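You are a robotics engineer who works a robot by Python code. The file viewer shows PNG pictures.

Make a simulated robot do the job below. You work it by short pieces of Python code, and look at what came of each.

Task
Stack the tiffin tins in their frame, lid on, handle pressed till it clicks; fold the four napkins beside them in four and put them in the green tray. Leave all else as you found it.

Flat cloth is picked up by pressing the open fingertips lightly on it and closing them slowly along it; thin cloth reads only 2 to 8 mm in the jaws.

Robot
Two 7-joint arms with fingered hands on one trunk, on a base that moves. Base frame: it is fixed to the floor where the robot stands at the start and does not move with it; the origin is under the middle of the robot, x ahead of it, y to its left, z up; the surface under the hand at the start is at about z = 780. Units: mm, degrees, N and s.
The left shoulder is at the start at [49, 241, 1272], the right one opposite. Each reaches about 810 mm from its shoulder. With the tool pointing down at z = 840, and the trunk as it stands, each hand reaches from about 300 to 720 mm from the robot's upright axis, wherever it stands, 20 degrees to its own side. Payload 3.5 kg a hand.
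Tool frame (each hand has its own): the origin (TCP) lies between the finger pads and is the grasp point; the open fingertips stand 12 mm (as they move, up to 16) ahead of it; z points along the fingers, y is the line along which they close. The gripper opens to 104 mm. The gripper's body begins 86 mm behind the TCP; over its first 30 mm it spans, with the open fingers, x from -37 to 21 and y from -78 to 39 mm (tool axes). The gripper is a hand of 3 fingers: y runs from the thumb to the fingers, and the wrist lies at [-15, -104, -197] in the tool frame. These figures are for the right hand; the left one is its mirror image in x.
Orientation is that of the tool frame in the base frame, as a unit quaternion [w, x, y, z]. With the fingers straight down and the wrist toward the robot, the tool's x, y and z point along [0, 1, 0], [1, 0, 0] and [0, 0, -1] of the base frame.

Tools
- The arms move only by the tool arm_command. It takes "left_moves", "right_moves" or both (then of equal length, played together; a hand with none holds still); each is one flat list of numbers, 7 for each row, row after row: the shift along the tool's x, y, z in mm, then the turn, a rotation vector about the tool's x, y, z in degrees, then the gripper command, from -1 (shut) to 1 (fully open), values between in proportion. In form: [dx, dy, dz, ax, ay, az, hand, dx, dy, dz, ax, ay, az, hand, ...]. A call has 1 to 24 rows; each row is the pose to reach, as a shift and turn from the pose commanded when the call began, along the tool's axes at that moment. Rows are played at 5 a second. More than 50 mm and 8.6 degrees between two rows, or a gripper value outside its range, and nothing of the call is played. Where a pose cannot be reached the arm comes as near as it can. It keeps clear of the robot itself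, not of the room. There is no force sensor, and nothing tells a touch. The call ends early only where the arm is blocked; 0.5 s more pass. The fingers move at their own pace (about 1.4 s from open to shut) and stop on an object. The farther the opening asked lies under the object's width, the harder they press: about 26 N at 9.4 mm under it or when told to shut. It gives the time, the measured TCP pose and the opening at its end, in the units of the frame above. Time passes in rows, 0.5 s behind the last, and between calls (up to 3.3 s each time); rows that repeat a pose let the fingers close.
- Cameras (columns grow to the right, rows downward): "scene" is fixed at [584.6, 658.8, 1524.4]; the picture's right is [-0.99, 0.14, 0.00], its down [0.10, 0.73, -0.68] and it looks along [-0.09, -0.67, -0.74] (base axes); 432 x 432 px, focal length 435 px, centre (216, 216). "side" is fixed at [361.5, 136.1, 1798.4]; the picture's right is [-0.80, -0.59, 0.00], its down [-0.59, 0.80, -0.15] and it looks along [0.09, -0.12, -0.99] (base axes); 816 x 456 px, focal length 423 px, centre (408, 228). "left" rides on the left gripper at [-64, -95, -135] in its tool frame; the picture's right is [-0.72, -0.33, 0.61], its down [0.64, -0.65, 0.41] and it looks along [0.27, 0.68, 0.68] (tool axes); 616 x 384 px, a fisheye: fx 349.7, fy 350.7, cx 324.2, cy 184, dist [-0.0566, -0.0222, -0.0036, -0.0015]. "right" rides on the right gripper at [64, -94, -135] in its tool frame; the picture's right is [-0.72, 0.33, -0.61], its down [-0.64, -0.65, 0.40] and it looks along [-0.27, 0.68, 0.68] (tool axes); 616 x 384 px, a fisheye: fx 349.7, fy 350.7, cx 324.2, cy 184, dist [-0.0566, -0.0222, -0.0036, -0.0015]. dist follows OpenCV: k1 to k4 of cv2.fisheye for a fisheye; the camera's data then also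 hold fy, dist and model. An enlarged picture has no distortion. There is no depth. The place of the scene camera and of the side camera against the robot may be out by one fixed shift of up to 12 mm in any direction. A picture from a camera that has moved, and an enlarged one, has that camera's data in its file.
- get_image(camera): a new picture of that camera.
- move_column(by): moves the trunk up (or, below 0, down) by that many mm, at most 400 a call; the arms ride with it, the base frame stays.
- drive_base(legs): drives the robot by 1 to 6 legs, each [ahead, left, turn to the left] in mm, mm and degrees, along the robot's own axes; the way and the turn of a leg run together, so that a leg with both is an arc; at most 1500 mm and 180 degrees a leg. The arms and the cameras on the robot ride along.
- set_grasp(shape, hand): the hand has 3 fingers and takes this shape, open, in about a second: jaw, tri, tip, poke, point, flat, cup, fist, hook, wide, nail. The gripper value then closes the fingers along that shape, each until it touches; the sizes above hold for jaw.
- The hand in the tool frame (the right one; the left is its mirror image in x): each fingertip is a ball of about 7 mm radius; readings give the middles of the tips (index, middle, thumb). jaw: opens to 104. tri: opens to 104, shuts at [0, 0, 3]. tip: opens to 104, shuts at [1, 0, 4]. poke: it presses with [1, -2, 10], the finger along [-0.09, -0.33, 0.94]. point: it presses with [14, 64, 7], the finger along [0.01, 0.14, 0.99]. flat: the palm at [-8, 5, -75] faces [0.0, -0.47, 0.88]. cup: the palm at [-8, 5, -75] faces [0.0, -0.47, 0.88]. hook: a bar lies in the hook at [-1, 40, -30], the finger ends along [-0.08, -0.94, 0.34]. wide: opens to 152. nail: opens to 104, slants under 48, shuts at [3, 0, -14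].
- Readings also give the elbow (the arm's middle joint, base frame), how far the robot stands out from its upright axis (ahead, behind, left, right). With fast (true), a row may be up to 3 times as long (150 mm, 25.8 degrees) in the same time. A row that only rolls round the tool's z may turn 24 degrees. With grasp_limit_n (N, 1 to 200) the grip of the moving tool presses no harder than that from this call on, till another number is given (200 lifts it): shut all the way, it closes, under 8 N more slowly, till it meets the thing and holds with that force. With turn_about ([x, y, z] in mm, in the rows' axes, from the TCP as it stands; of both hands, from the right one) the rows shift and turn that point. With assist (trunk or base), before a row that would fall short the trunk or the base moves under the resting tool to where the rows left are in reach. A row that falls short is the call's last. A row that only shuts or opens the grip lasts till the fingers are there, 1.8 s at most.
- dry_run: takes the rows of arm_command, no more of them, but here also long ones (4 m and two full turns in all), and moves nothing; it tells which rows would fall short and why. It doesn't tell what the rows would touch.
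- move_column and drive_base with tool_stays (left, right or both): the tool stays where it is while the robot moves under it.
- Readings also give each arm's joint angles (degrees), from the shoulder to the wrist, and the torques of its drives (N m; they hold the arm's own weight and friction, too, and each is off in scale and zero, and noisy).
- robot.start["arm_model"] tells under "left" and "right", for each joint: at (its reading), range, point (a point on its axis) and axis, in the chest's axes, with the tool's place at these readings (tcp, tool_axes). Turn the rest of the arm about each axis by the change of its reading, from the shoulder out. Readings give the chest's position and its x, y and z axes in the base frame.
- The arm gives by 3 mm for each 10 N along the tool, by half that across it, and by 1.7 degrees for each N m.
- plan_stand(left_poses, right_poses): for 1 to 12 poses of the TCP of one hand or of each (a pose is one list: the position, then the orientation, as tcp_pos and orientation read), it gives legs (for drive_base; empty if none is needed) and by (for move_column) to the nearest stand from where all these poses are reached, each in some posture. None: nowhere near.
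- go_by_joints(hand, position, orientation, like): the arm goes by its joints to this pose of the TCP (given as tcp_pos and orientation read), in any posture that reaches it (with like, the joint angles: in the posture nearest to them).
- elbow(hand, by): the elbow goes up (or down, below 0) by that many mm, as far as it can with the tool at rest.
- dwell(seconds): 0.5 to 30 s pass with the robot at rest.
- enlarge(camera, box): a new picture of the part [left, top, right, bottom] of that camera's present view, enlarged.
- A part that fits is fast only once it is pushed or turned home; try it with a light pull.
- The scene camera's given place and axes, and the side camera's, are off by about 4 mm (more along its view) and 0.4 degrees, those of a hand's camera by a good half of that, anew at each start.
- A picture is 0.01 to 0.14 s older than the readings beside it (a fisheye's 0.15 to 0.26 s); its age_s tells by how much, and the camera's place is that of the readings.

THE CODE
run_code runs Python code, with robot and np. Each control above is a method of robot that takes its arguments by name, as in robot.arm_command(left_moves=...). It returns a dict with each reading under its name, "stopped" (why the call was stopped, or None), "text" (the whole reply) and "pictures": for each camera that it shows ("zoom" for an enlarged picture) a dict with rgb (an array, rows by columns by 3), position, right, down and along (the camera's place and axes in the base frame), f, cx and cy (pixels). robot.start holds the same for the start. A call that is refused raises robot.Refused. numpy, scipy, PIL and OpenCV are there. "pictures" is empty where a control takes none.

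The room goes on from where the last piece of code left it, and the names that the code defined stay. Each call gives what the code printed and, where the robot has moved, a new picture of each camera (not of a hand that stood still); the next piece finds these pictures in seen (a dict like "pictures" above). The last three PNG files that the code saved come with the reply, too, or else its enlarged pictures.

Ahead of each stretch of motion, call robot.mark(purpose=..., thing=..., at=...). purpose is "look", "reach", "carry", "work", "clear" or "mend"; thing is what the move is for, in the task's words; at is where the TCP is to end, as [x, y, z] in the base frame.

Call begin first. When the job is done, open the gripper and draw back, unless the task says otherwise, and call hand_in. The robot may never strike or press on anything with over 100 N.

Request:
begin()

```text
The code runs in /workdir/runs/start0.
time: 0.0
left_tcp_pos: [385.7, 138.0, 1016.5]
left_orientation: [0.0, 0.707, 0.707, 0.0]
left_width: 103.7
left_shape: jaw
left_fingertips: [[-6.4, 58.1, 3.2], [11.3, 59.4, 4.3], [0.6, -59.7, 2.0]]
left_joint angles: [14.3, -8.1, -18.4, 139.6, -16.8, -114.4, 6.1]
left_joint torques: [5.22, -2.9, -0.13, 3.81, -0.05, 0.57, 0.02]
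left_elbow: [126.0, 189.0, 984.0]
right_tcp_pos: [457.8, -296.3, 934.7]
right_orientation: [0.001, 0.708, 0.706, 0.001]
right_width: 103.6
right_shape: jaw
right_fingertips: [[5.7, 58.7, 3.4], [-10.6, 59.1, 4.3], [0.7, -58.8, 1.4]]
right_joint angles: [12.2, 32.5, -7.4, 119.5, 23.7, -83.3, 21.3]
right_joint torques: [9.93, 7.53, 3.76, 4.51, -0.21, 0.81, 0.04]
right_elbow: [111.0, -400.0, 1022.0]
trunk travel left (down, up): [-368.0, 386.0]
robot x, y, heading: [2.1, -1.0, 0.1]
stands out: [530.0, 240.0, 300.0, 470.0]
chest position: [28.6, -0.0, 1273.8]
chest axes: [[0.9968, 0.0, -0.0795], [0.0, 1.0, 0.0], [0.0795, 0.0, 0.9968]]
at 0 s; pictures: scene, right, left, side
```

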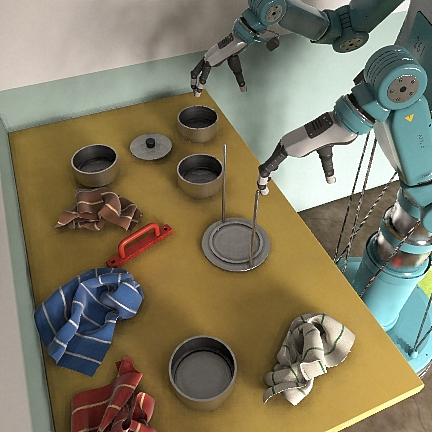

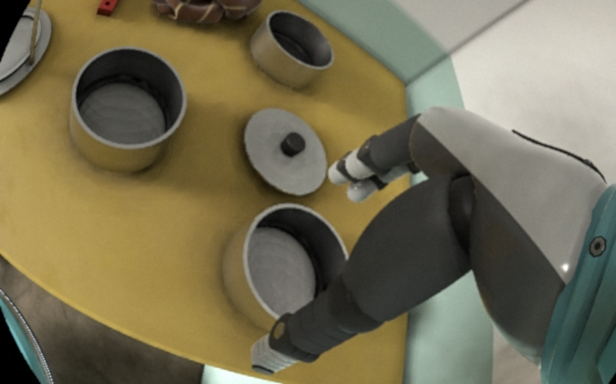

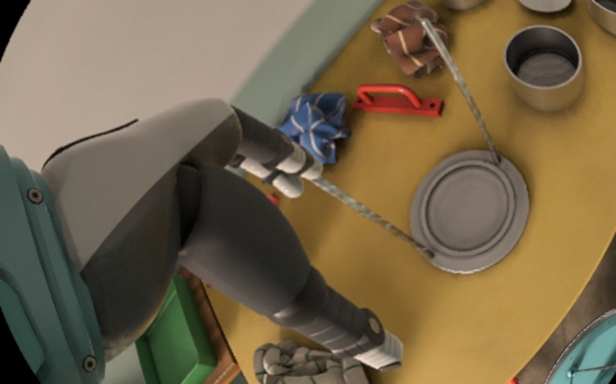

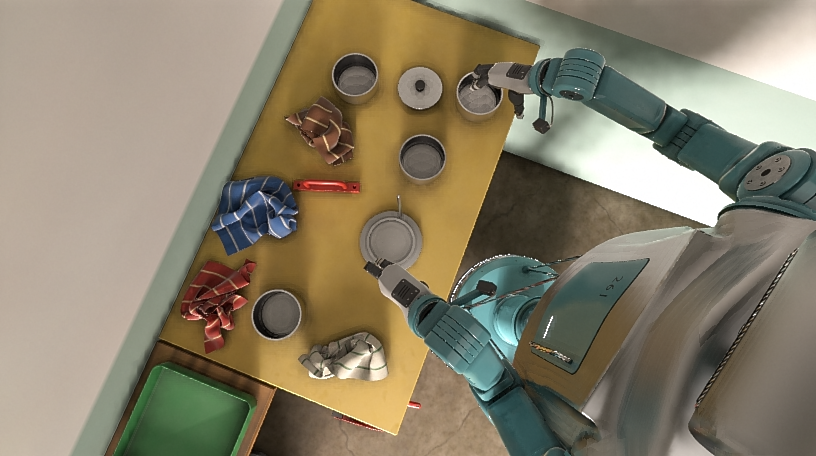

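```python
import numpy as np, cv2
from PIL import Image
print(robot.start.keys())
print(robot.start['arm_model'])
for k,v in robot.start['pictures'].items():
    print(k,{a:b for a,b in v.items() if a!='rgb'})
r=robot.enlarge(camera='side',box=[260,30,540,290])
print({a:b for a,b in r['pictures']['zoom'].items() if a!='rgb'}, r['pictures']['zoom']['rgb'].shape)
Image.fromarray(r['pictures']['zoom']['rgb']).save('z1.png')
r=robot.enlarge(camera='side',box=[90,150,420,456])
Image.fromarray(r['pictures']['zoom']['rgb']).save('z2.png')
r=robot.enlarge(camera='scene',box=[50,90,290,290])
Image.fromarray(r['pictures']['zoom']['rgb']).save('z3.png')
```

```text
dict_keys(['stopped', 'text', 'time', 'left_tcp_pos', 'left_orientation', 'left_width', 'left_shape', 'left_fingertips', 'left_joint angles', 'left_joint torques', 'left_elbow', 'right_tcp_pos', 'right_orientation', 'right_width', 'right_shape', 'right_fingertips', 'right_joint angles', 'right_joint torques', 'right_elbow', 'trunk travel left (down, up)', 'robot x, y, heading', 'stands out', 'chest position', 'chest axes', 'pictures', 'arm_model'])
{'left': {'at': [14.27, -8.07, -18.36, 139.57, -16.76, -114.37, 6.06], 'range': [[-66.0, 170.0], [-23.0, 147.0], [-147.0, 147.0], [2.0, 144.0], [-164.0, 164.0], [-115.0, 115.0], [-172.0, 172.0]], 'point': [[20.0, 173.5, 0.0], [20.0, 240.5, 0.0], [42.1, 227.8, -86.8], [119.7, 189.2, -281.4], [180.1, 171.3, -212.2], [256.5, 153.2, -39.9], [293.0, 153.2, -81.1]], 'axis': [[0.0, -1.0, 0.0], [0.9691, 0.0, 0.2465], [-0.244, 0.1404, 0.9596], [-0.3382, -0.9397, 0.0515], [-0.4036, 0.0954, -0.9099], [-0.0787, -0.9945, -0.0694], [-0.6638, 0.0004, 0.7479]], 'slides': [False, False, False, False, False, False, False], 'tcp': [376.4, 138.0, -228.2], 'tool_axes': [[-0.0002, 1.0, -0.0007], [0.9968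, 0.0003, 0.08], [0.08, -0.0007, -0.9968]]}, 'right': {'at': [12.18, 32.53, -7.43, 119.48, 23.72, -83.27, 21.35], 'range': [[-66.0, 170.0], [-23.0, 147.0], [-147.0, 147.0], [2.0, 144.0], [-164.0, 164.0], [-115.0, 115.0], [-172.0, 172.0]], 'point': [[20.0, -173.5, 0.0], [20.0, -240.5, 0.0], [36.1, -289.2, -74.6], [101.9, -399.6, -244.5], [188.8, -379.4, -216.0], [334.4, -311.4, -116.0], [371.0, -311.4, -157.0]], 'axis': [[0.0, -1.0, 0.0], [-0.9775, 0.0, -0.211], [0.1779, -0.5377, -0.8242], [0.0139, -0.8361, 0.5484], [0.769, 0.3595, 0.5286], [0.2698, -0.9321, 0.2415], [0.6657, -0.0006, -0.7462]], 'slides': [False, False, False, False, False, False, False], 'tcp': [454.8, -296.3, -303.9], 'tool_axes': [[0.002, 1.0, 0.0009], [0.9966, -0.002, 0.0825], [0.0825, 0.0007, -0.9966]]}}
scene {'position': array([ 584.6,  658.8, 1524.4]), 'right': array([-0.9903,  0.1392,  0.    ]), 'down': array([ 0.1027,  0.7306, -0.6751]), 'along': array([-0.094 , -0.6685, -0.7378]), 'f': 434.9, 'cx': 216.0, 'cy': 216.0, 'age_s': 0.097}
right {'position': array([ 362.2, -232.9, 1069.6]), 'right': array([ 0.3214, -0.7214,  0.6135]), 'down': array([-0.6533, -0.6379, -0.4078]), 'along': array([ 0.6855, -0.2697, -0.6763]), 'f': 349.7, 'cx': 324.2, 'cy': 184.0, 'fy': 350.7, 'dist': array([-0.0566, -0.0222, -0.0036, -0.0015]), 'model': 'fisheye', 'age_s': 0.193}
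left {'position': array([ 291.1,   73.7, 1152.6]), 'right': array([-0.3259, -0.7189, -0.614 ]), 'down': array([-0.6516,  0.6414, -0.405 ]), 'along': array([ 0.685 ,  0.2681, -0.6775]), 'f': 349.7, 'cx': 324.2, 'cy': 184.0, 'fy': 350.7, 'dist': array([-0.0566, -0.0222, -0.0036, -0.0015]), 'model': 'fisheye', 'age_s': 0.156}
side {'position': array([ 361.5,  136.1, 1798.4]), 'right': array([-0.8039, -0.5948,  0.    ]), 'down': array([-0.5885,  0.7953, -0.1455]), 'along': array([ 0.0865, -0.117 , -0.9894]), 'f': 422.6, 'cx': 408.0, 'cy': 228.0, 'age_s': 0.073}
{'position': array([ 361.5,  136.1, 1798.4]), 'right': array([-0.8039, -0.5948,  0.    ]), 'down': array([-0.5885,  0.7953, -0.1455]), 'along': array([ 0.0865, -0.117 , -0.9894]), 'f': 741.2, 'cx': 422.0, 'cy': 347.3, 'age_s': 0.073} (456, 816, 3)
at 0 s; pictures: z1.png, z2.png, z3.png
```

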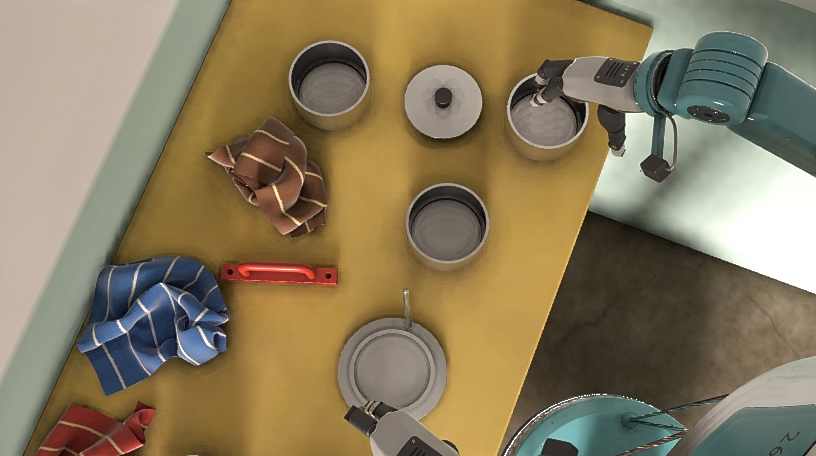

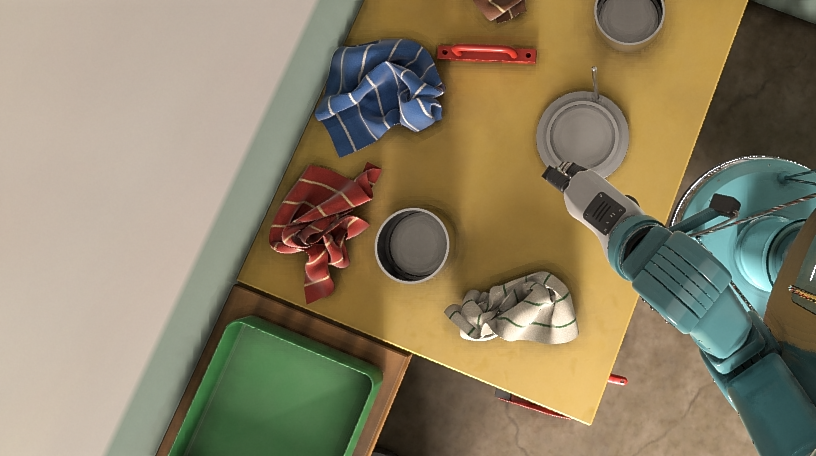

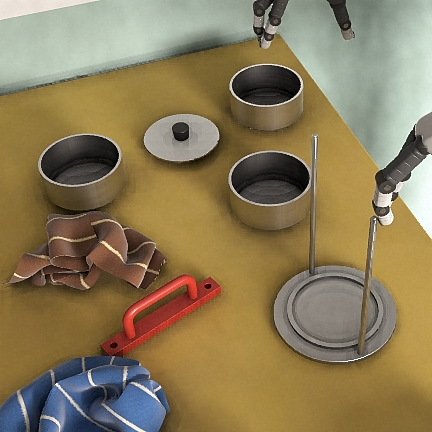

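```python
from scipy.spatial.transform import Rotation as Rot
from scipy.optimize import least_squares
np.set_printoptions(precision=1,suppress=True,linewidth=160)
def ray(c,u,v):
    if c.get('model')=='fisheye':
        K=np.array([[c['f'],0,c['cx']],[0,c['fy'],c['cy']],[0,0,1.]])
        p=cv2.fisheye.undistortPoints(np.array([[[u,v]]],float),K,np.array(c['dist'],float))[0,0]
        x,y=p
    else:
        x=(u-c['cx'])/c['f'];y=(v-c['cy'])/c['f']
    d=x*np.array(c['right'])+y*np.array(c['down'])+np.array(c['along'])
    return np.array(c['position'],float),d/np.linalg.norm(d)
def onz(c,u,v,z):
    o,d=ray(c,u,v);return o+d*(z-o[2])/d[2]
def proj(c,P):
    P=np.atleast_2d(np.array(P,float))-np.array(c['position'])
    X=np.stack([P@c['right'],P@c['down'],P@c['along']],1)
    if c.get('model')=='fisheye':
        r=np.hypot(X[:,0],X[:,1])+1e-9;th=np.arctan2(r,X[:,2]);k=c['dist']
        td=th*(1+k[0]*th**2+k[1]*th**4+k[2]*th**6+k[3]*th**8)
        return np.stack([c['cx']+c['f']*td*X[:,0]/r,c['cy']+c['fy']*td*X[:,1]/r],1)
    return np.stack([c['cx']+c['f']*X[:,0]/X[:,2],c['cy']+c['f']*X[:,1]/X[:,2]],1)
def tri(*obs):
    A=np.zeros((3,3));b=np.zeros(3);R=[]
    for c,u,v in obs:
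        o,d=ray(c,u,v);M=np.eye(3)-np.outer(d,d);A+=M;b+=M@o;R.append((o,M))
    p=np.linalg.solve(A,b)
    return p,np.array([np.linalg.norm(M@(p-o)) for o,M in R])
def zoom(cam,box,name=None):
    c=robot.enlarge(camera=cam,box=[int(x) for x in box])['pictures']['zoom']
    if name: Image.fromarray(c['rgb']).save(name+'.png')
    return c
S0=robot.start['pictures']
a1=zoom('scene',[185,130,295,285],'a1')
a2=zoom('side',[280,165,440,280],'a2')
a3=zoom('left',[320,0,560,280],'a3')
```

```text
at 0 s; pictures: a1.png, a2.png, a3.png
```

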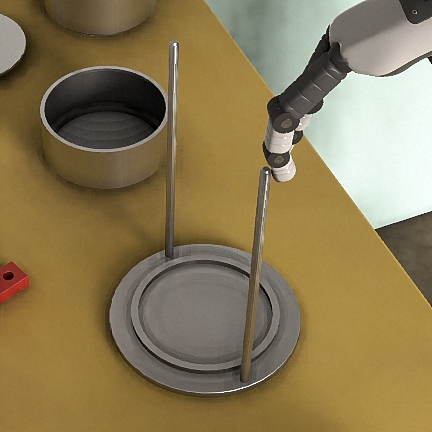

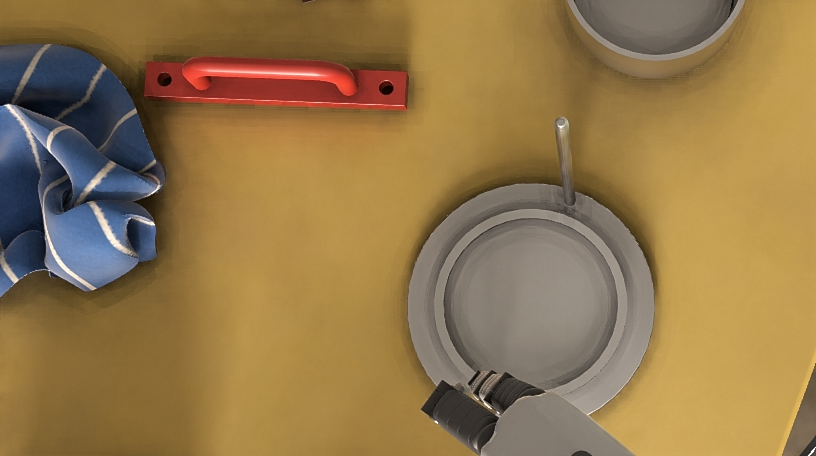

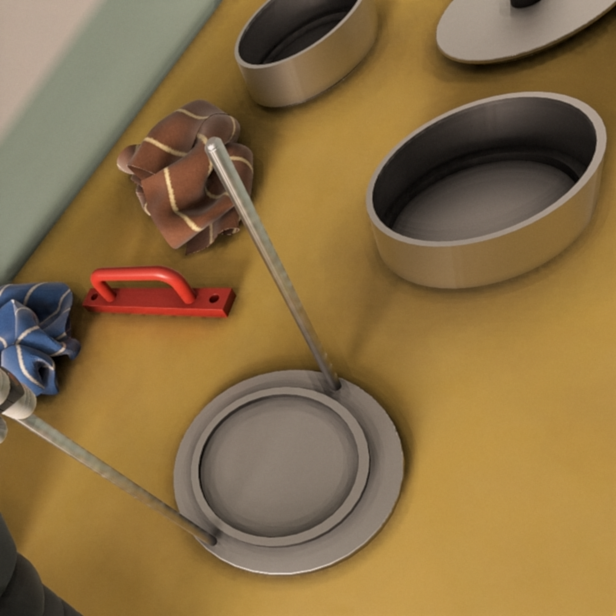

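```python
print('rod1 top',tri((a1,174,43),(a2,562,122),(a3,214,145)))
print('rod1 bot',tri((a1,170,257),(a2,570,203),(a3,335,386)))
print('rod2 bot',tri((a1,244,379),(a3,211,541)))
print('rod1 top',tri((a1,174,43),(a2,562,122)),tri((a1,174,43),(a3,214,145)),tri((a2,562,122),(a3,214,145)))
print('hole',tri((a1,9,275),(a2,386,88),(a3,214,298)))
b1=zoom('scene',[60,95,240,215],'b1')
b2=zoom('side',[320,40,520,200],'b2')
b3=zoom('right',[40,0,380,340],'b3')
```

```text
rod1 top (array([ 480.2,    8.7, 1010.6]), array([6.5, 5.3, 4.1]))
rod1 bot (array([481.8,   9.9, 795.2]), array([8.4, 5.6, 7.5]))
rod2 bot (array([446.9, 141.5, 796.4]), array([6.8, 6.8]))
rod1 top (array([ 479. ,    3.2, 1000.9]), array([4., 4.])) (array([ 478.6,   13.6, 1012.6]), array([4.2, 4.2])) (array([ 481.4,    7.2, 1014.4]), array([3.1, 3.1]))
hole (array([611. ,  19.8, 803.6]), array([7.1, 4.5, 4.8]))
at 0 s; pictures: b1.png, b2.png, b3.png
```

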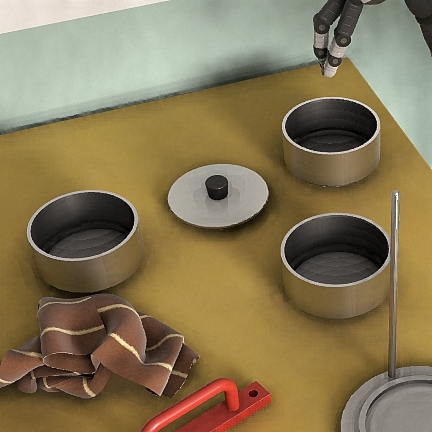

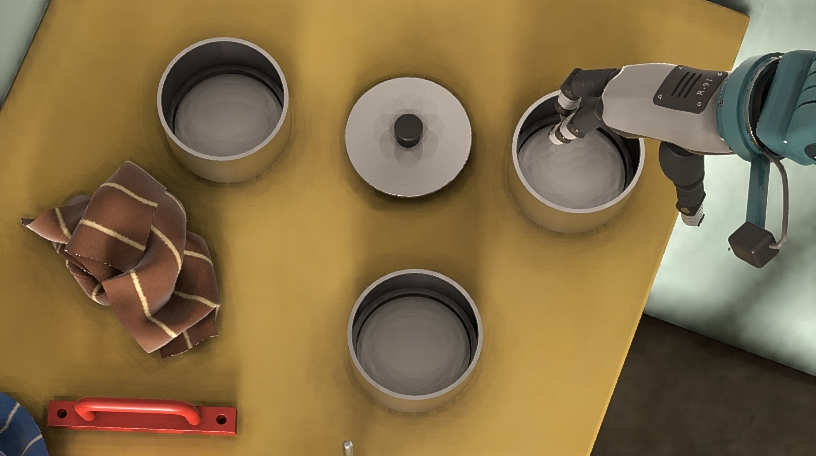

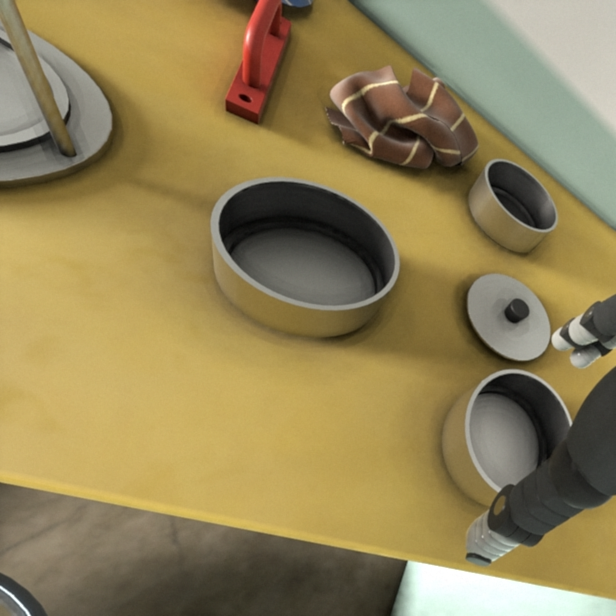

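```python
sd=S0['side'];sc=S0['scene']
for n,uv in dict(tA=(422,157),tB=(479,93),tC=(355,74),tD=(277,314),lid=(420,87),frame=(391,240)).items(): print(n,onz(sd,*uv,835 if n[0]=='t' else 790))
for n,uv in dict(c1=(539,45),c2=(397,434),c3=(160,338),e=(313,0)).items(): print(n,onz(sd,*uv,780))
for n,uv in dict(c1=(206,90),c2=(423,385),c4=(9,132)).items(): print(n,onz(sc,*uv,780))
c1=zoom('scene',[150,320,260,430],'c1')
c2=zoom('side',[235,275,320,350],'c2')
c3=zoom('scene',[95,210,185,280],'c3')
```

```text
tA [ 520.  -133.8  835. ]
tB [ 504.  -345.1  835. ]
tC [ 774.9 -205.7  835. ]
tD [565.7 352.8 835. ]
lid [ 640.2 -291.8  790. ]
frame [465.2  64.6 790. ]
c1 [ 462.8 -573.8  780. ]
c2 [189.2 410.9 780. ]
c3 [763.1 571.4 780. ]
e [1015.2 -324.9  780. ]
c1 [ 446. -554.  780.]
c2 [193.5 421.9 780. ]
c4 [1022.8 -414.6  780. ]
at 0 s; pictures: c1.png, c2.png, c3.png
```

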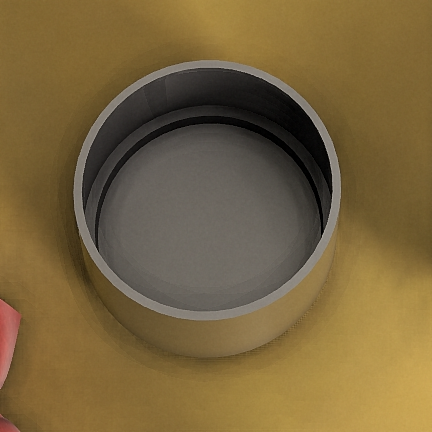

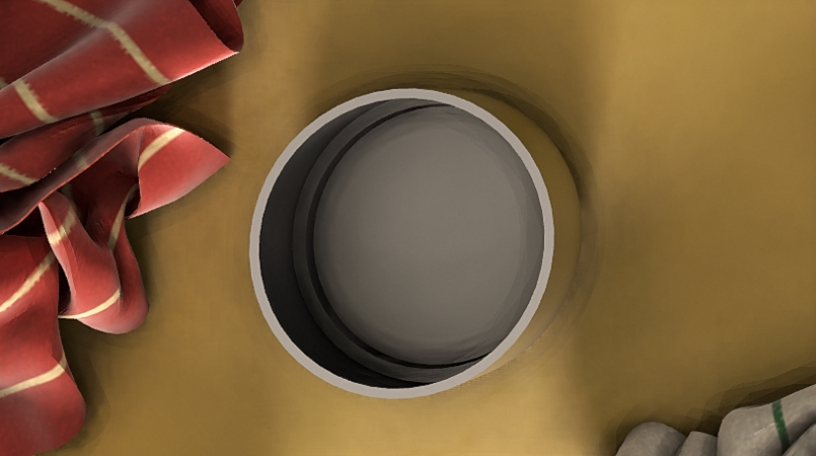

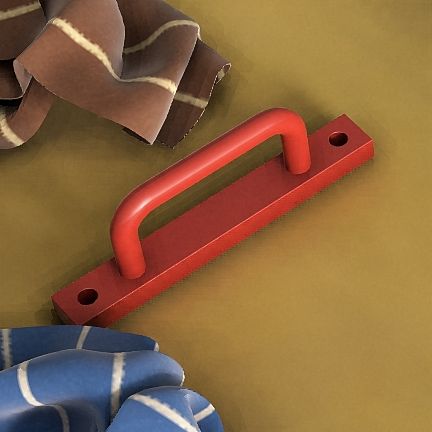

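```python
from scipy.ndimage import map_coordinates, gaussian_filter
def circ(C,r,n=72):
    a=np.linspace(0,2*np.pi,n,endpoint=False)
    return np.array(C)+r*np.stack([np.cos(a),np.sin(a),0*a],1)
def zoom_at(cam,c0,P,rad,name=None):
    q=proj(c0,np.vstack([circ(P,rad,16)]))
    lo=q.min(0);hi=q.max(0);H,W=c0['rgb'].shape[:2]
    return zoom(cam,[max(0,lo[0]),max(0,lo[1]),min(W,hi[0]),min(H,hi[1])],name)
def edges(c,C,r,span=5,sign=1,n=72):
    g=gaussian_filter(c['rgb'].astype(float)[...,2],1.0)
    a=np.linspace(0,2*np.pi,n,endpoint=False);out=[]
    rs=np.arange(r-span,r+span,0.1)
    for t in a:
        P=np.array(C)+np.outer(rs,[np.cos(t),np.sin(t),0]);q=proj(c,P)
        if q.min()<2 or q[:,0].max()>g.shape[1]-3 or q[:,1].max()>g.shape[0]-3: continue
        v=map_coordinates(g,[q[:,1],q[:,0]],order=1);dv=sign*np.gradient(v)
        i=np.argmax(dv)
        if 0<i<len(rs)-1 and dv[i]>0.8: out.append(q[i])
    return np.array(out)
def fitc(c,q,z):
    P=np.array([onz(c,u,v,z) for u,v in q])
    f=lambda x:np.hypot(P[:,0]-x[0],P[:,1]-x[1])-x[2]
    s=least_squares(f,[*P[:,:2].mean(0),50],loss='cauchy',f_scale=0.3)
    return s.x,np.abs(f(s.x))<0.8
init={'tA':{'side':(b2,415,334),'scene':(b1,336,248),'right':(b3,303,243),'left':(a3,487,168)},
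'tB':{'side':(b2,578,151),'scene':(b1,331,126),'right':(S0['right'],295,265)},
'tC':{'side':(b2,223,98),'scene':(b1,82,225),'right':(b3,520,196)},
'tD':{'side':(c2,402,243),'scene':(c1,207,190)}}
OBS=[];tiles=[]
for t,d in init.items():
    for cam,(c,u,v) in d.items():
        C=onz(c,u,v,838); z=zoom_at(cam,S0[cam],C,72); r=51
        for sp in (9,4,2.5):
            q=edges(z,C,r,sp); x,ok=fitc(z,q,838); C=np.array([x[0],x[1],838]); r=x[2]
        qo=edges(z,C,r+3.7,2,-1); xo,oko=fitc(z,qo,838)
        print(t,cam,x.round(2),ok.sum(),xo.round(2),oko.sum())
        OBS.append((t,cam,z,q[ok],qo[oko]))
        im=z['rgb'].copy()
        for p in q[ok]: cv2.circle(im,tuple(int(round(k)) for k in p),2,(255,0,0),-1)
        for p in qo[oko]: cv2.circle(im,tuple(int(round(k)) for k in p),2,(0,0,255),-1)
        tiles.append(cv2.resize(im,(360,300)))
Image.fromarray(np.vstack([np.hstack(tiles[i:i+4]) for i in (0,4,8)])).save('t.png')
```

```text
tA side [ 518.6 -133.3   52.4] 71 [ 518.6 -133.4   56. ] 72
tA scene [ 513.1 -119.9   51.8] 72 [ 513.1 -119.9   55.4] 67
tA right [ 526.2 -133.5   51.1] 72 [ 526.3 -133.5   54.7] 72
tA left [ 526.1 -126.5   51.7] 72 [ 526.2 -126.6   55.3] 72
tB side [ 502.6 -345.4   52.5] 53 [ 502.6 -345.5   56.1] 53
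tB scene [ 495.  -329.4   51.8] 72 [ 495.  -329.4   55.4] 70
tB right [ 508.3 -339.9   51.3] 47 [ 508.4 -339.9   54.8] 46
tC side [ 773.  -203.5   52.5] 72 [ 773.  -203.5   56. ] 72
tC scene [ 763.8 -192.8   51.9] 72 [ 763.8 -192.8   55.4] 72
tC right [ 776.  -204.3   51.7] 70 [ 776.  -204.3   55.2] 72
tD side [565.1 354.2  52.2] 72 [565.1 354.3  55.8] 72
tD scene [564.7 362.3  51.8] 72 [564.7 362.3  55.2] 72
at 0 s; pictures: t.png
```

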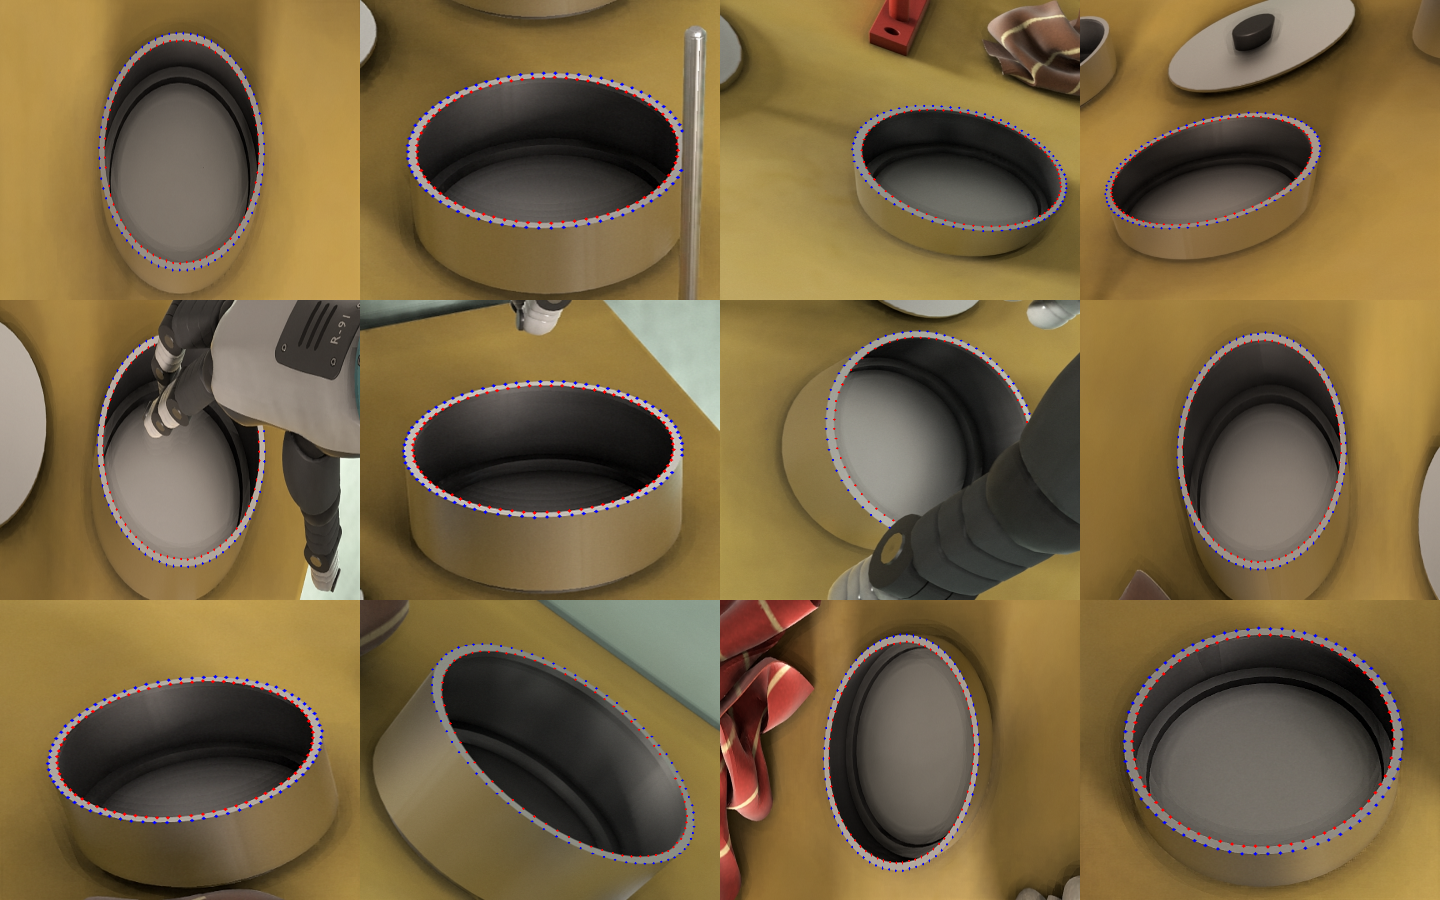

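```python
tiles=[]
ZF={cam:zoom_at(cam,S0[cam],[466,72,790],90) for cam in ('scene','side','left')}
ZH={cam:zoom_at(cam,S0[cam],[660,60,800],95) for cam in ('scene','side','left')}
ZH['right']=zoom_at('right',S0['right'],[630,30,800],70)
for k,v in ZF.items(): Image.fromarray(v['rgb']).save(f'f_{k}.png')
```

```text
at 0 s; pictures: f_scene.png, f_side.png, f_left.png
```

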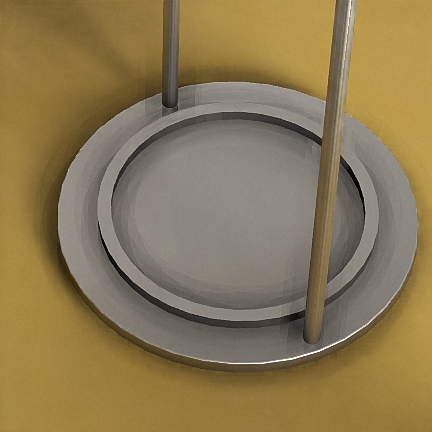

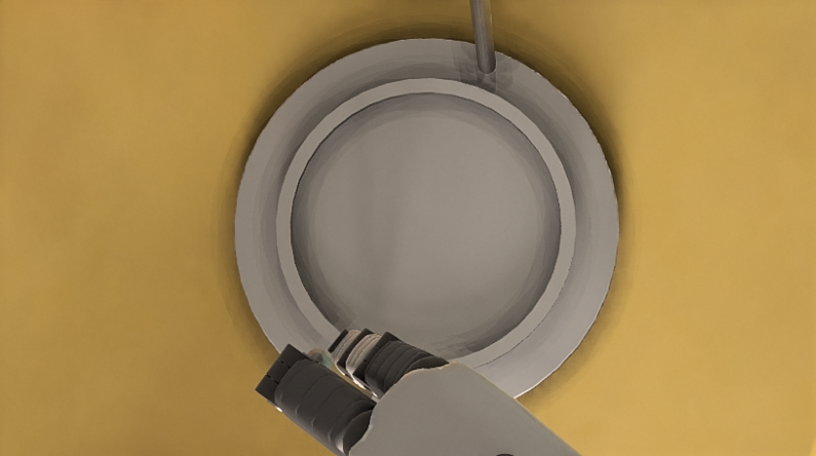

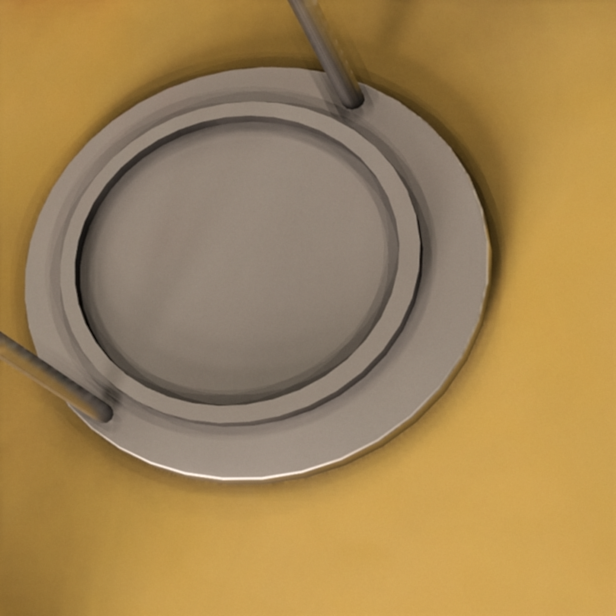

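```python
for k in ('side','left','right'): Image.fromarray(ZH[k]['rgb']).save(f'h_{k}.png')
```

```text
at 0 s; pictures: h_side.png, h_left.png, h_right.png
```

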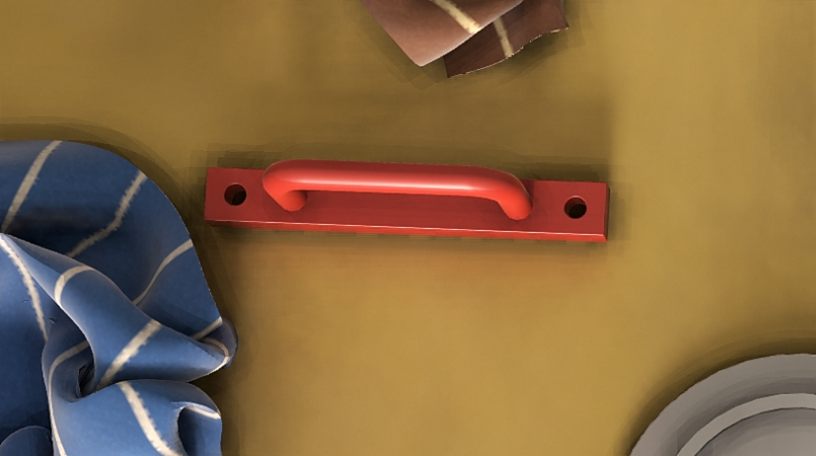

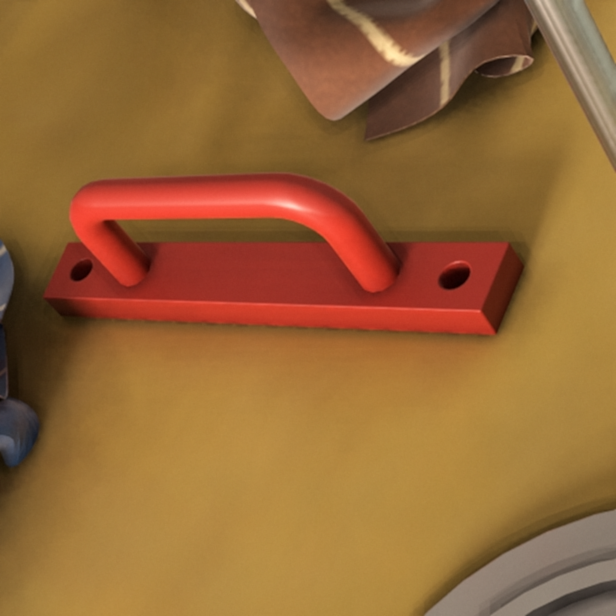

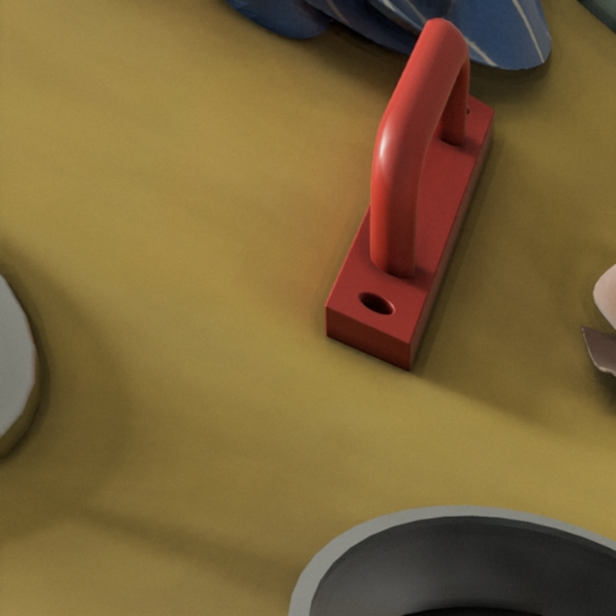

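```python
ZR={cam:zoom_at(cam,S0[cam],[480,9,1010],25) for cam in ('scene','side','left')}
ZR2={cam:zoom_at(cam,S0[cam],[447,141,1010],25) for cam in ('scene','side','left')}
ZL={cam:zoom_at(cam,S0[cam],[638,-285,800],70) for cam in ('scene','side','right')}
def grid(im,step=50):
    im=im.copy()
    for x in range(0,im.shape[1],step):
        cv2.line(im,(x,0),(x,6),(255,255,255),1);cv2.putText(im,str(x),(x+1,16),0,0.35,(255,255,255),1)
    for y in range(0,im.shape[0],step):
        cv2.line(im,(0,y),(6,y),(255,255,255),1);cv2.putText(im,str(y),(7,y+4),0,0.35,(255,255,255),1)
    return im
def side_by(ims,name):
    H=max(i.shape[0] for i in ims)
    Image.fromarray(np.hstack([np.pad(grid(i),((0,H-i.shape[0]),(0,0),(0,0))) for i in ims])).save(name+'.png')
side_by([v['rgb'] for v in ZR.values()],'r1')
side_by([v['rgb'] for v in ZR2.values()],'r2')
side_by([v['rgb'] for v in ZL.values()],'l1')
```

```text
at 0 s; pictures: r1.png, r2.png, l1.png
```

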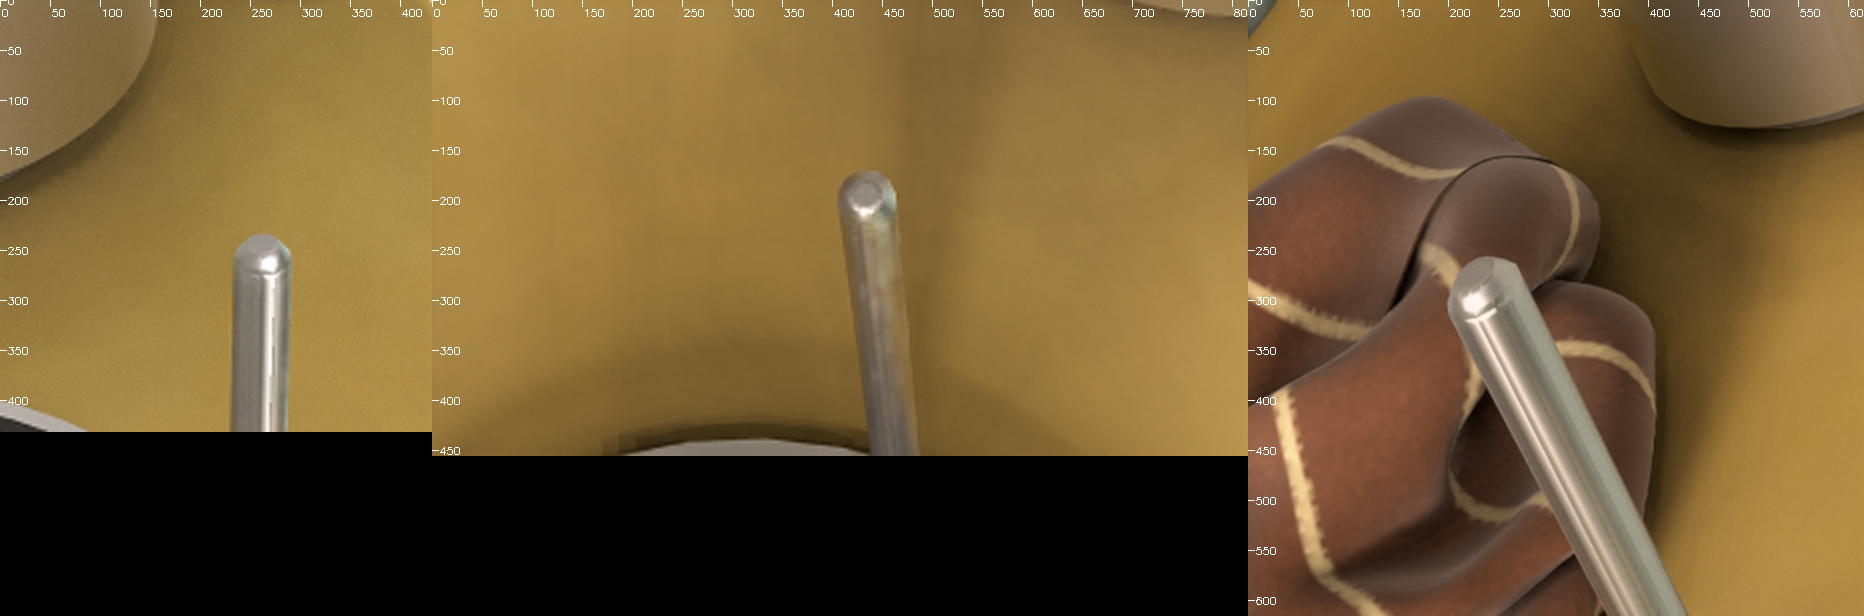

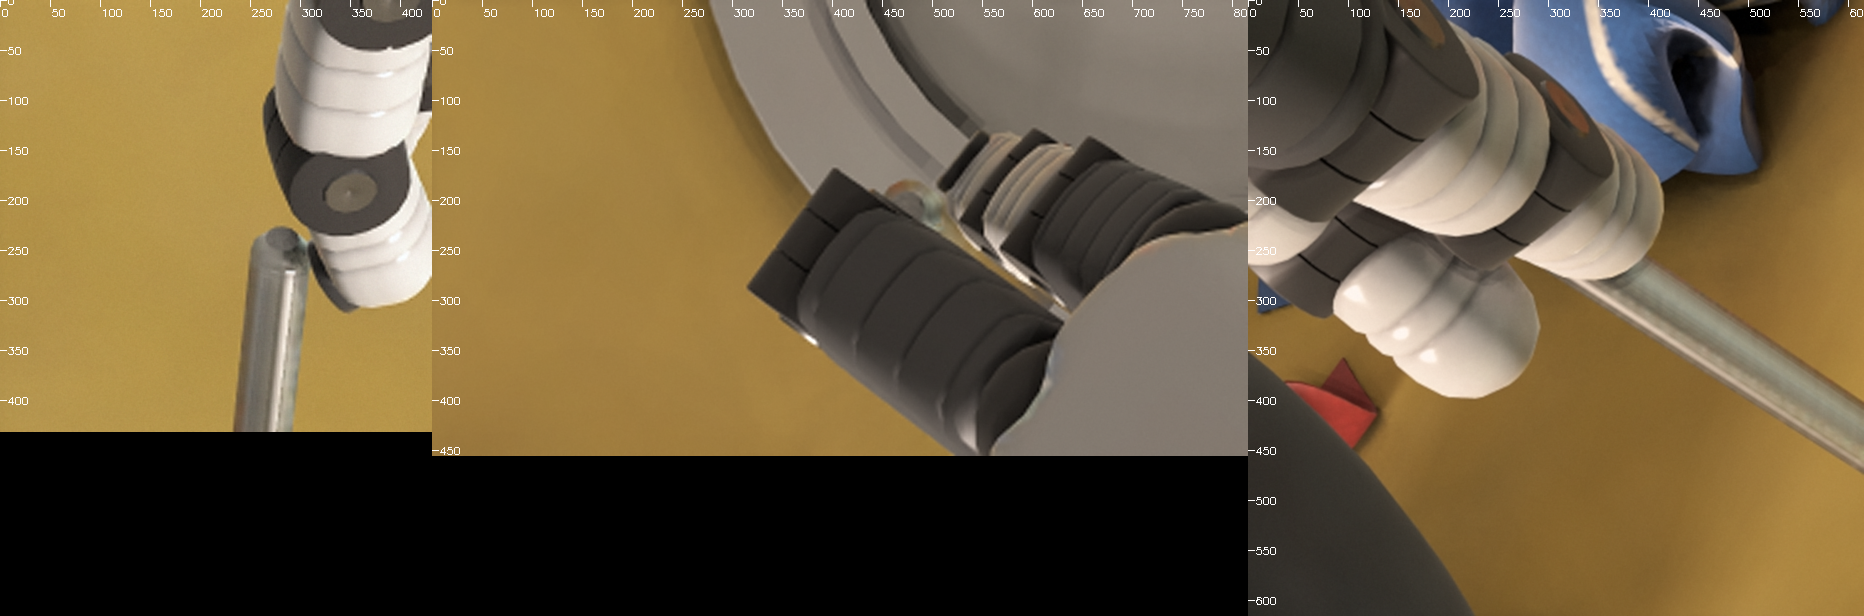

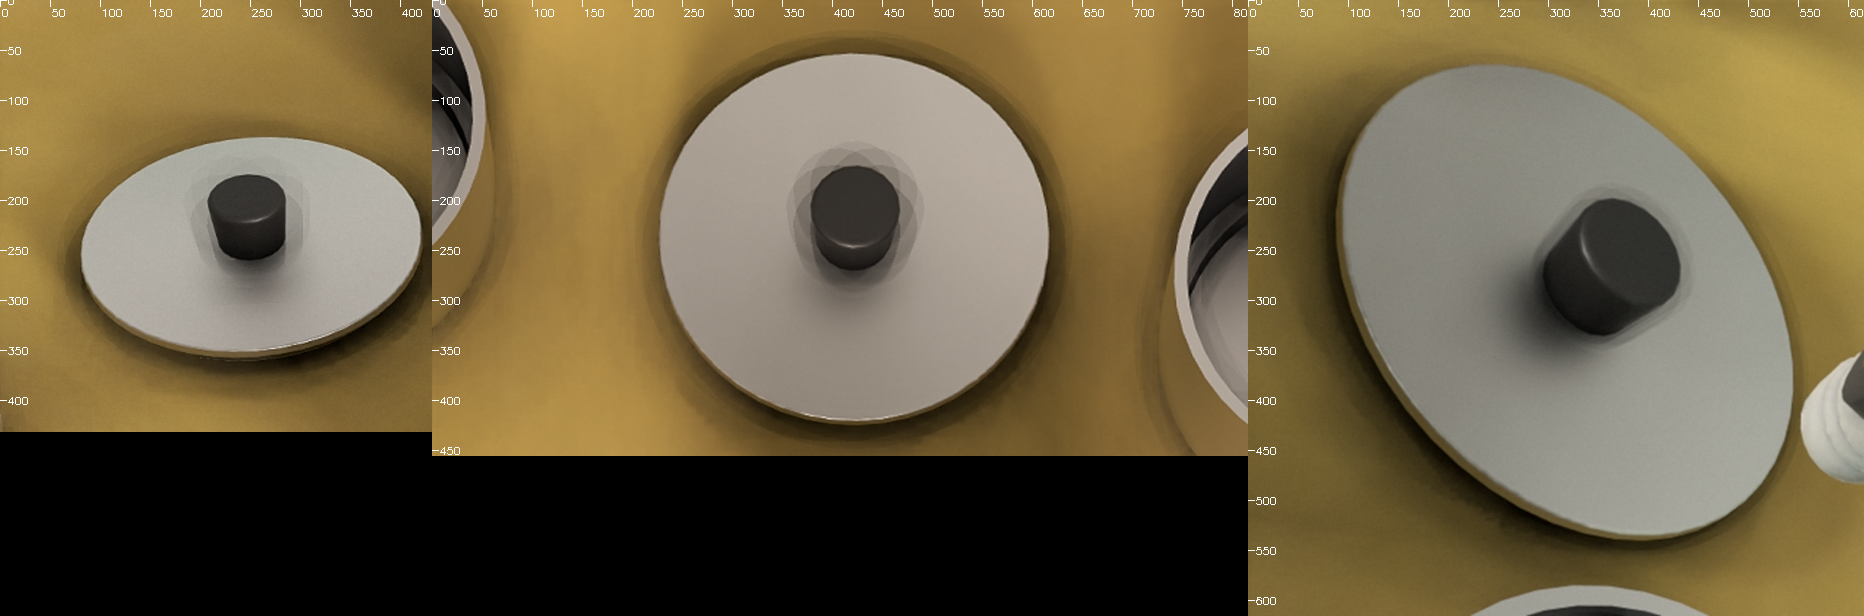

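```python
PTS={'hole1':[('scene',c3,339,139),('side',ZH['side'],575.5,208),('left',ZH['left'],454.5,274),('right',ZH['right'],377,303)],
'hole2':[('scene',c3,87.5,297),('side',ZH['side'],235,195),('left',ZH['left'],81,269)],
'k1':[('scene',c3,374,141),('side',ZH['side'],605,236),('left',ZH['left'],482,309),('right',ZH['right'],326,306)],
'k2':[('scene',c3,345,114),('side',ZH['side'],608,183),('left',ZH['left'],510,242),('right',ZH['right'],410,343)],
'k3':[('side',ZH['side'],205,219),('left',ZH['left'],45,296)],
'k4':[('scene',c3,52,297),('side',ZH['side'],208,168),('left',ZH['left'],68,243),('right',ZH['right'],494,111)],
'k1b':[('scene',c3,374,156),('left',ZH['left'],496,333),('right',ZH['right'],327,336)],
'r1b':[('scene',ZF['scene'],170,103),('side',ZF['side'],486,66),('left',ZF['left'],353,100)],
'r2b':[('scene',ZF['scene'],313,338),('left',ZF['left'],104,413)],
'r1t':[('scene',ZR['scene'],262,245),('side',ZR['side'],435,196),('left',ZR['left'],232,272)],
'r2t':[('scene',ZR2['scene'],281,239),('side',ZR2['side'],473,203)],
'knob':[('scene',ZL['scene'],247,197),('side',ZL['side'],423,206),('right',ZL['right'],381,251)]}
CIRC=[]
for t,cam,z,qi,qo in OBS:
    CIRC.append((t,'ri',cam,z,qi[::2]));CIRC.append((t,'ro',cam,z,qo[::2]))
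# plate and lid outer edges
tiles=[]
for nm,Z,zz,r0,cen in (('plate',ZF,788,74,{'scene':(238,215),'side':(427,228),'left':(258,268)}),('lid',ZL,790,55,{'scene':(250,240),'side':(422,236),'right':(316,295)})):
    for cam,z in Z.items():
        C=onz(z,*cen[cam],zz);r=r0
        for sp in (9,4,2.5):
            q=edges(z,C,r,sp,-1); x,ok=fitc(z,q,zz); C=np.array([x[0],x[1],zz]); r=x[2]
        print(nm,cam,x,ok.sum());CIRC.append((nm,nm+'_r',cam,z,q[ok][::2]))
CAMS=['scene','side','left','right']
def corr(c,d):
    # d: shift (camera axes), rot (deg, camera axes)
    R=np.stack([c['right'],c['down'],c['along']],1)
    U,_,Vt=np.linalg.svd(R);R=U@Vt
    R2=R@Rot.from_rotvec(np.radians(d[3:6])).as_matrix()
    o=dict(c);o['position']=np.array(c['position'])+R@d[:3];o['right'],o['down'],o['along']=R2.T
    return o
def rays(c,q):
    q=np.atleast_2d(q);d=np.outer((q[:,0]-c['cx'])/c['f'],c['right'])+np.outer((q[:,1]-c['cy'])/c['f'],c['down'])+c['along']
    return d/np.linalg.norm(d,axis=1)[:,None]
class Par:
    def __init__(s): s.i={};s.x=[]
    def add(s,n,v): v=np.atleast_1d(v);s.i[n]=slice(len(s.x),len(s.x)+len(v));s.x+=list(map(float,v))
    def get(s,x): return {n:x[i] for n,i in s.i.items()}
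def bundle():
    p=Par()
    for c in CAMS:p.add(c,np.zeros(6))
    p.add('shift',np.zeros(3))
    for n,o in PTS.items(): p.add(n,tri(*[x[1:] for x in o])[0])
    for n,v in dict(tA=(522,-130),tB=(505,-340),tC=(775,-200),tD=(565,355),plate=(466,72),lid=(638,-285)).items(): p.add(n,v)
    for n,v in dict(tz=838,ri=52,ro=55.5,plate_r=74,plate_z=788,lid_r=55,lid_z=790).items():p.add(n,v)
    def f(x):
        P=p.get(x);res=[]
        for c in CAMS:
            if c in('scene','side'):
                R=np.stack([S0[c]['right'],S0[c]['down'],S0[c]['along']],1)
                res+=list((P[c][:3]-R.T@P['shift'])/np.array([2.5,2.5,4.5]))+list(P[c][3:]/0.3)
            else: res+=list(P[c][:3]/np.array([1.5,1.5,2.5]))+list(P[c][3:]/0.25)
        res+=list(P['shift']/6)
        for n,o in PTS.items():
            for cam,z,u,v in o:
                c=corr(z,P[cam]);d=rays(c,[u,v])[0];e=P[n]-c['position'];res+=list((e-d*(e@d))/0.4)
        for t,rn,cam,z,q in CIRC:
            c=corr(z,P[cam]);d=rays(c,q);zz=P['tz'][0] if t[0]=='t' else P[t+'_z'][0]
            X=c['position']+d*((zz-c['position'][2])/d[:,2])[:,None]
            res+=list((np.hypot(*(X[:,:2]-P[t]).T)-P[rn][0])/0.6)
        res+=list((P['r1b'][:2]-P['r1t'][:2])/0.3)+list((P['r2b'][:2]-P['r2t'][:2])/0.3)+[(P['r1t'][2]-P['r2t'][2])/0.2]
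        res+=list((P['knob'][:2]-P['lid'])/0.3)
        res+=[(P[k][2]-P['hole1'][2])/0.2 for k in('hole2','k1','k2','k3','k4')]
        return np.array(res)
    s=least_squares(f,p.x,loss='soft_l1');P=p.get(s.x)
    cov=np.linalg.inv(s.jac.T@s.jac);SD=p.get(np.sqrt(np.diag(cov)))
    print('cost',s.cost,len(s.fun))
    return P,SD
P0,SD=bundle()
for k in P0: print(k,P0[k].round(2).tolist(),SD[k].round(1).tolist())
```

```text
plate scene [458.7  75.8  74.4] 70
plate side [462.8  68.   75. ] 56
plate left [474.8  73.1  75.2] 68
lid scene [ 628.8 -283.4   55.8] 69
lid side [ 638.8 -290.    56.3] 72
lid right [ 649.4 -285.6   56.4] 72
cost 33.953913024095996 1171
scene [-13.56, -2.18, -3.28, -0.09, -0.08, -0.33] [2.9, 2.3, 4.3, 0.0, 0.1, 0.1]
side [-8.81, -6.49, 5.11, -0.25, -0.1, 0.32] [2.2, 1.7, 3.7, 0.1, 0.1, 0.2]
left [0.3, 0.63, 0.88, -0.12, 0.26, -0.01] [1.3, 1.3, 1.9, 0.1, 0.1, 0.1]
right [0.46, -0.07, -1.1, -0.05, -0.35, -0.3] [1.3, 1.3, 2.0, 0.1, 0.1, 0.1]
shift [11.56, -0.92, 1.23] [3.1, 3.0, 3.6]
hole1 [622.96, 17.72, 793.63] [2.4, 1.5, 2.5]
hole2 [735.95, 93.75, 793.64] [2.9, 1.8, 2.5]
k1 [606.81, 19.92, 793.62] [2.4, 1.5, 2.5]
k2 [618.91, 2.17, 793.64] [2.4, 1.5, 2.5]
k3 [739.32, 108.48, 793.6] [3.0, 1.9, 2.5]
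k4 [751.33, 91.49, 793.54] [3.0, 1.9, 2.5]
k1b [607.44, 20.09, 782.12] [2.4, 1.5, 2.6]
r1b [491.51, 7.18, 787.56] [2.0, 1.3, 2.6]
r2b [453.82, 137.81, 787.5] [2.0, 1.7, 2.6]
r1t [491.46, 7.04, 1007.39] [2.0, 1.3, 1.8]
r2t [453.98, 137.72, 1007.39] [1.9, 1.7, 1.8]
knob [645.12, -283.56, 808.98] [2.6, 1.8, 2.5]
tA [528.04, -129.93] [2.1, 1.3]
tB [510.85, -341.64] [2.1, 1.9]
tC [782.0, -201.37] [3.1, 1.8]
tD [577.71, 358.21] [2.6, 2.6]
plate [472.74, 72.49] [1.9, 1.4]
lid [645.26, -283.59] [2.6, 1.8]
tz [831.98] [2.4]
ri [52.39] [0.3]
ro [56.0] [0.3]
plate_r [74.76] [0.4]
plate_z [787.46] [2.5]
lid_r [55.81] [0.3]
lid_z [791.49] [2.5]
at 0 s; pictures: none, as the robot has not moved
```

```python
CAL={c:P0[c].copy() for c in CAMS}
def Z(cam,box,name=None):
    return corr(zoom(cam,box,name),CAL[cam])
def pic(cam):
    return corr(robot.get_image(camera=cam)['pictures'][cam],CAL[cam])
sd=corr(S0['side'],CAL['side']);sc=corr(S0['scene'],CAL['scene'])
TZ=781
print('c1',tri((sd,539,45),(sc,206,90)),'c2',tri((sd,397,434),(sc,423,385)))
for n,uv in dict(c1=(539,45),c2=(397,434),c3=(160,338),e=(313,0)).items(): print(n,onz(sd,*uv,TZ))
for n,uv in dict(c1=(206,90),c2=(423,385),c4=(9,132)).items(): print(n,onz(sc,*uv,TZ))
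print('wall',onz(sd,505,152,0),onz(sd,700,222,0))
n1=Z('side',[170,165,320,265],'n1')
n2=Z('side',[90,325,290,456],'n2')
n3=Z('left',[100,220,300,384],'n3')
```

```text
c1 (array([ 466.1, -564.7,  777.1]), array([3.5, 3.5])) c2 (array([201.2, 417.1, 775. ]), array([0.2, 0.2]))
c1 [ 469.  -563.7  781. ]
c2 [202.  415.5 781. ]
c3 [775.  572.5 781. ]
e [1018.6 -320.3  781. ]
c1 [ 463.7 -556.   781. ]
c2 [204.5 418.9 781. ]
c4 [1039.8 -411.7  781. ]
wall [ 382.5 -592.6    0. ] [-468.3 -828.5    0. ]
at 0 s; pictures: n1.png, n2.png, n3.png
```

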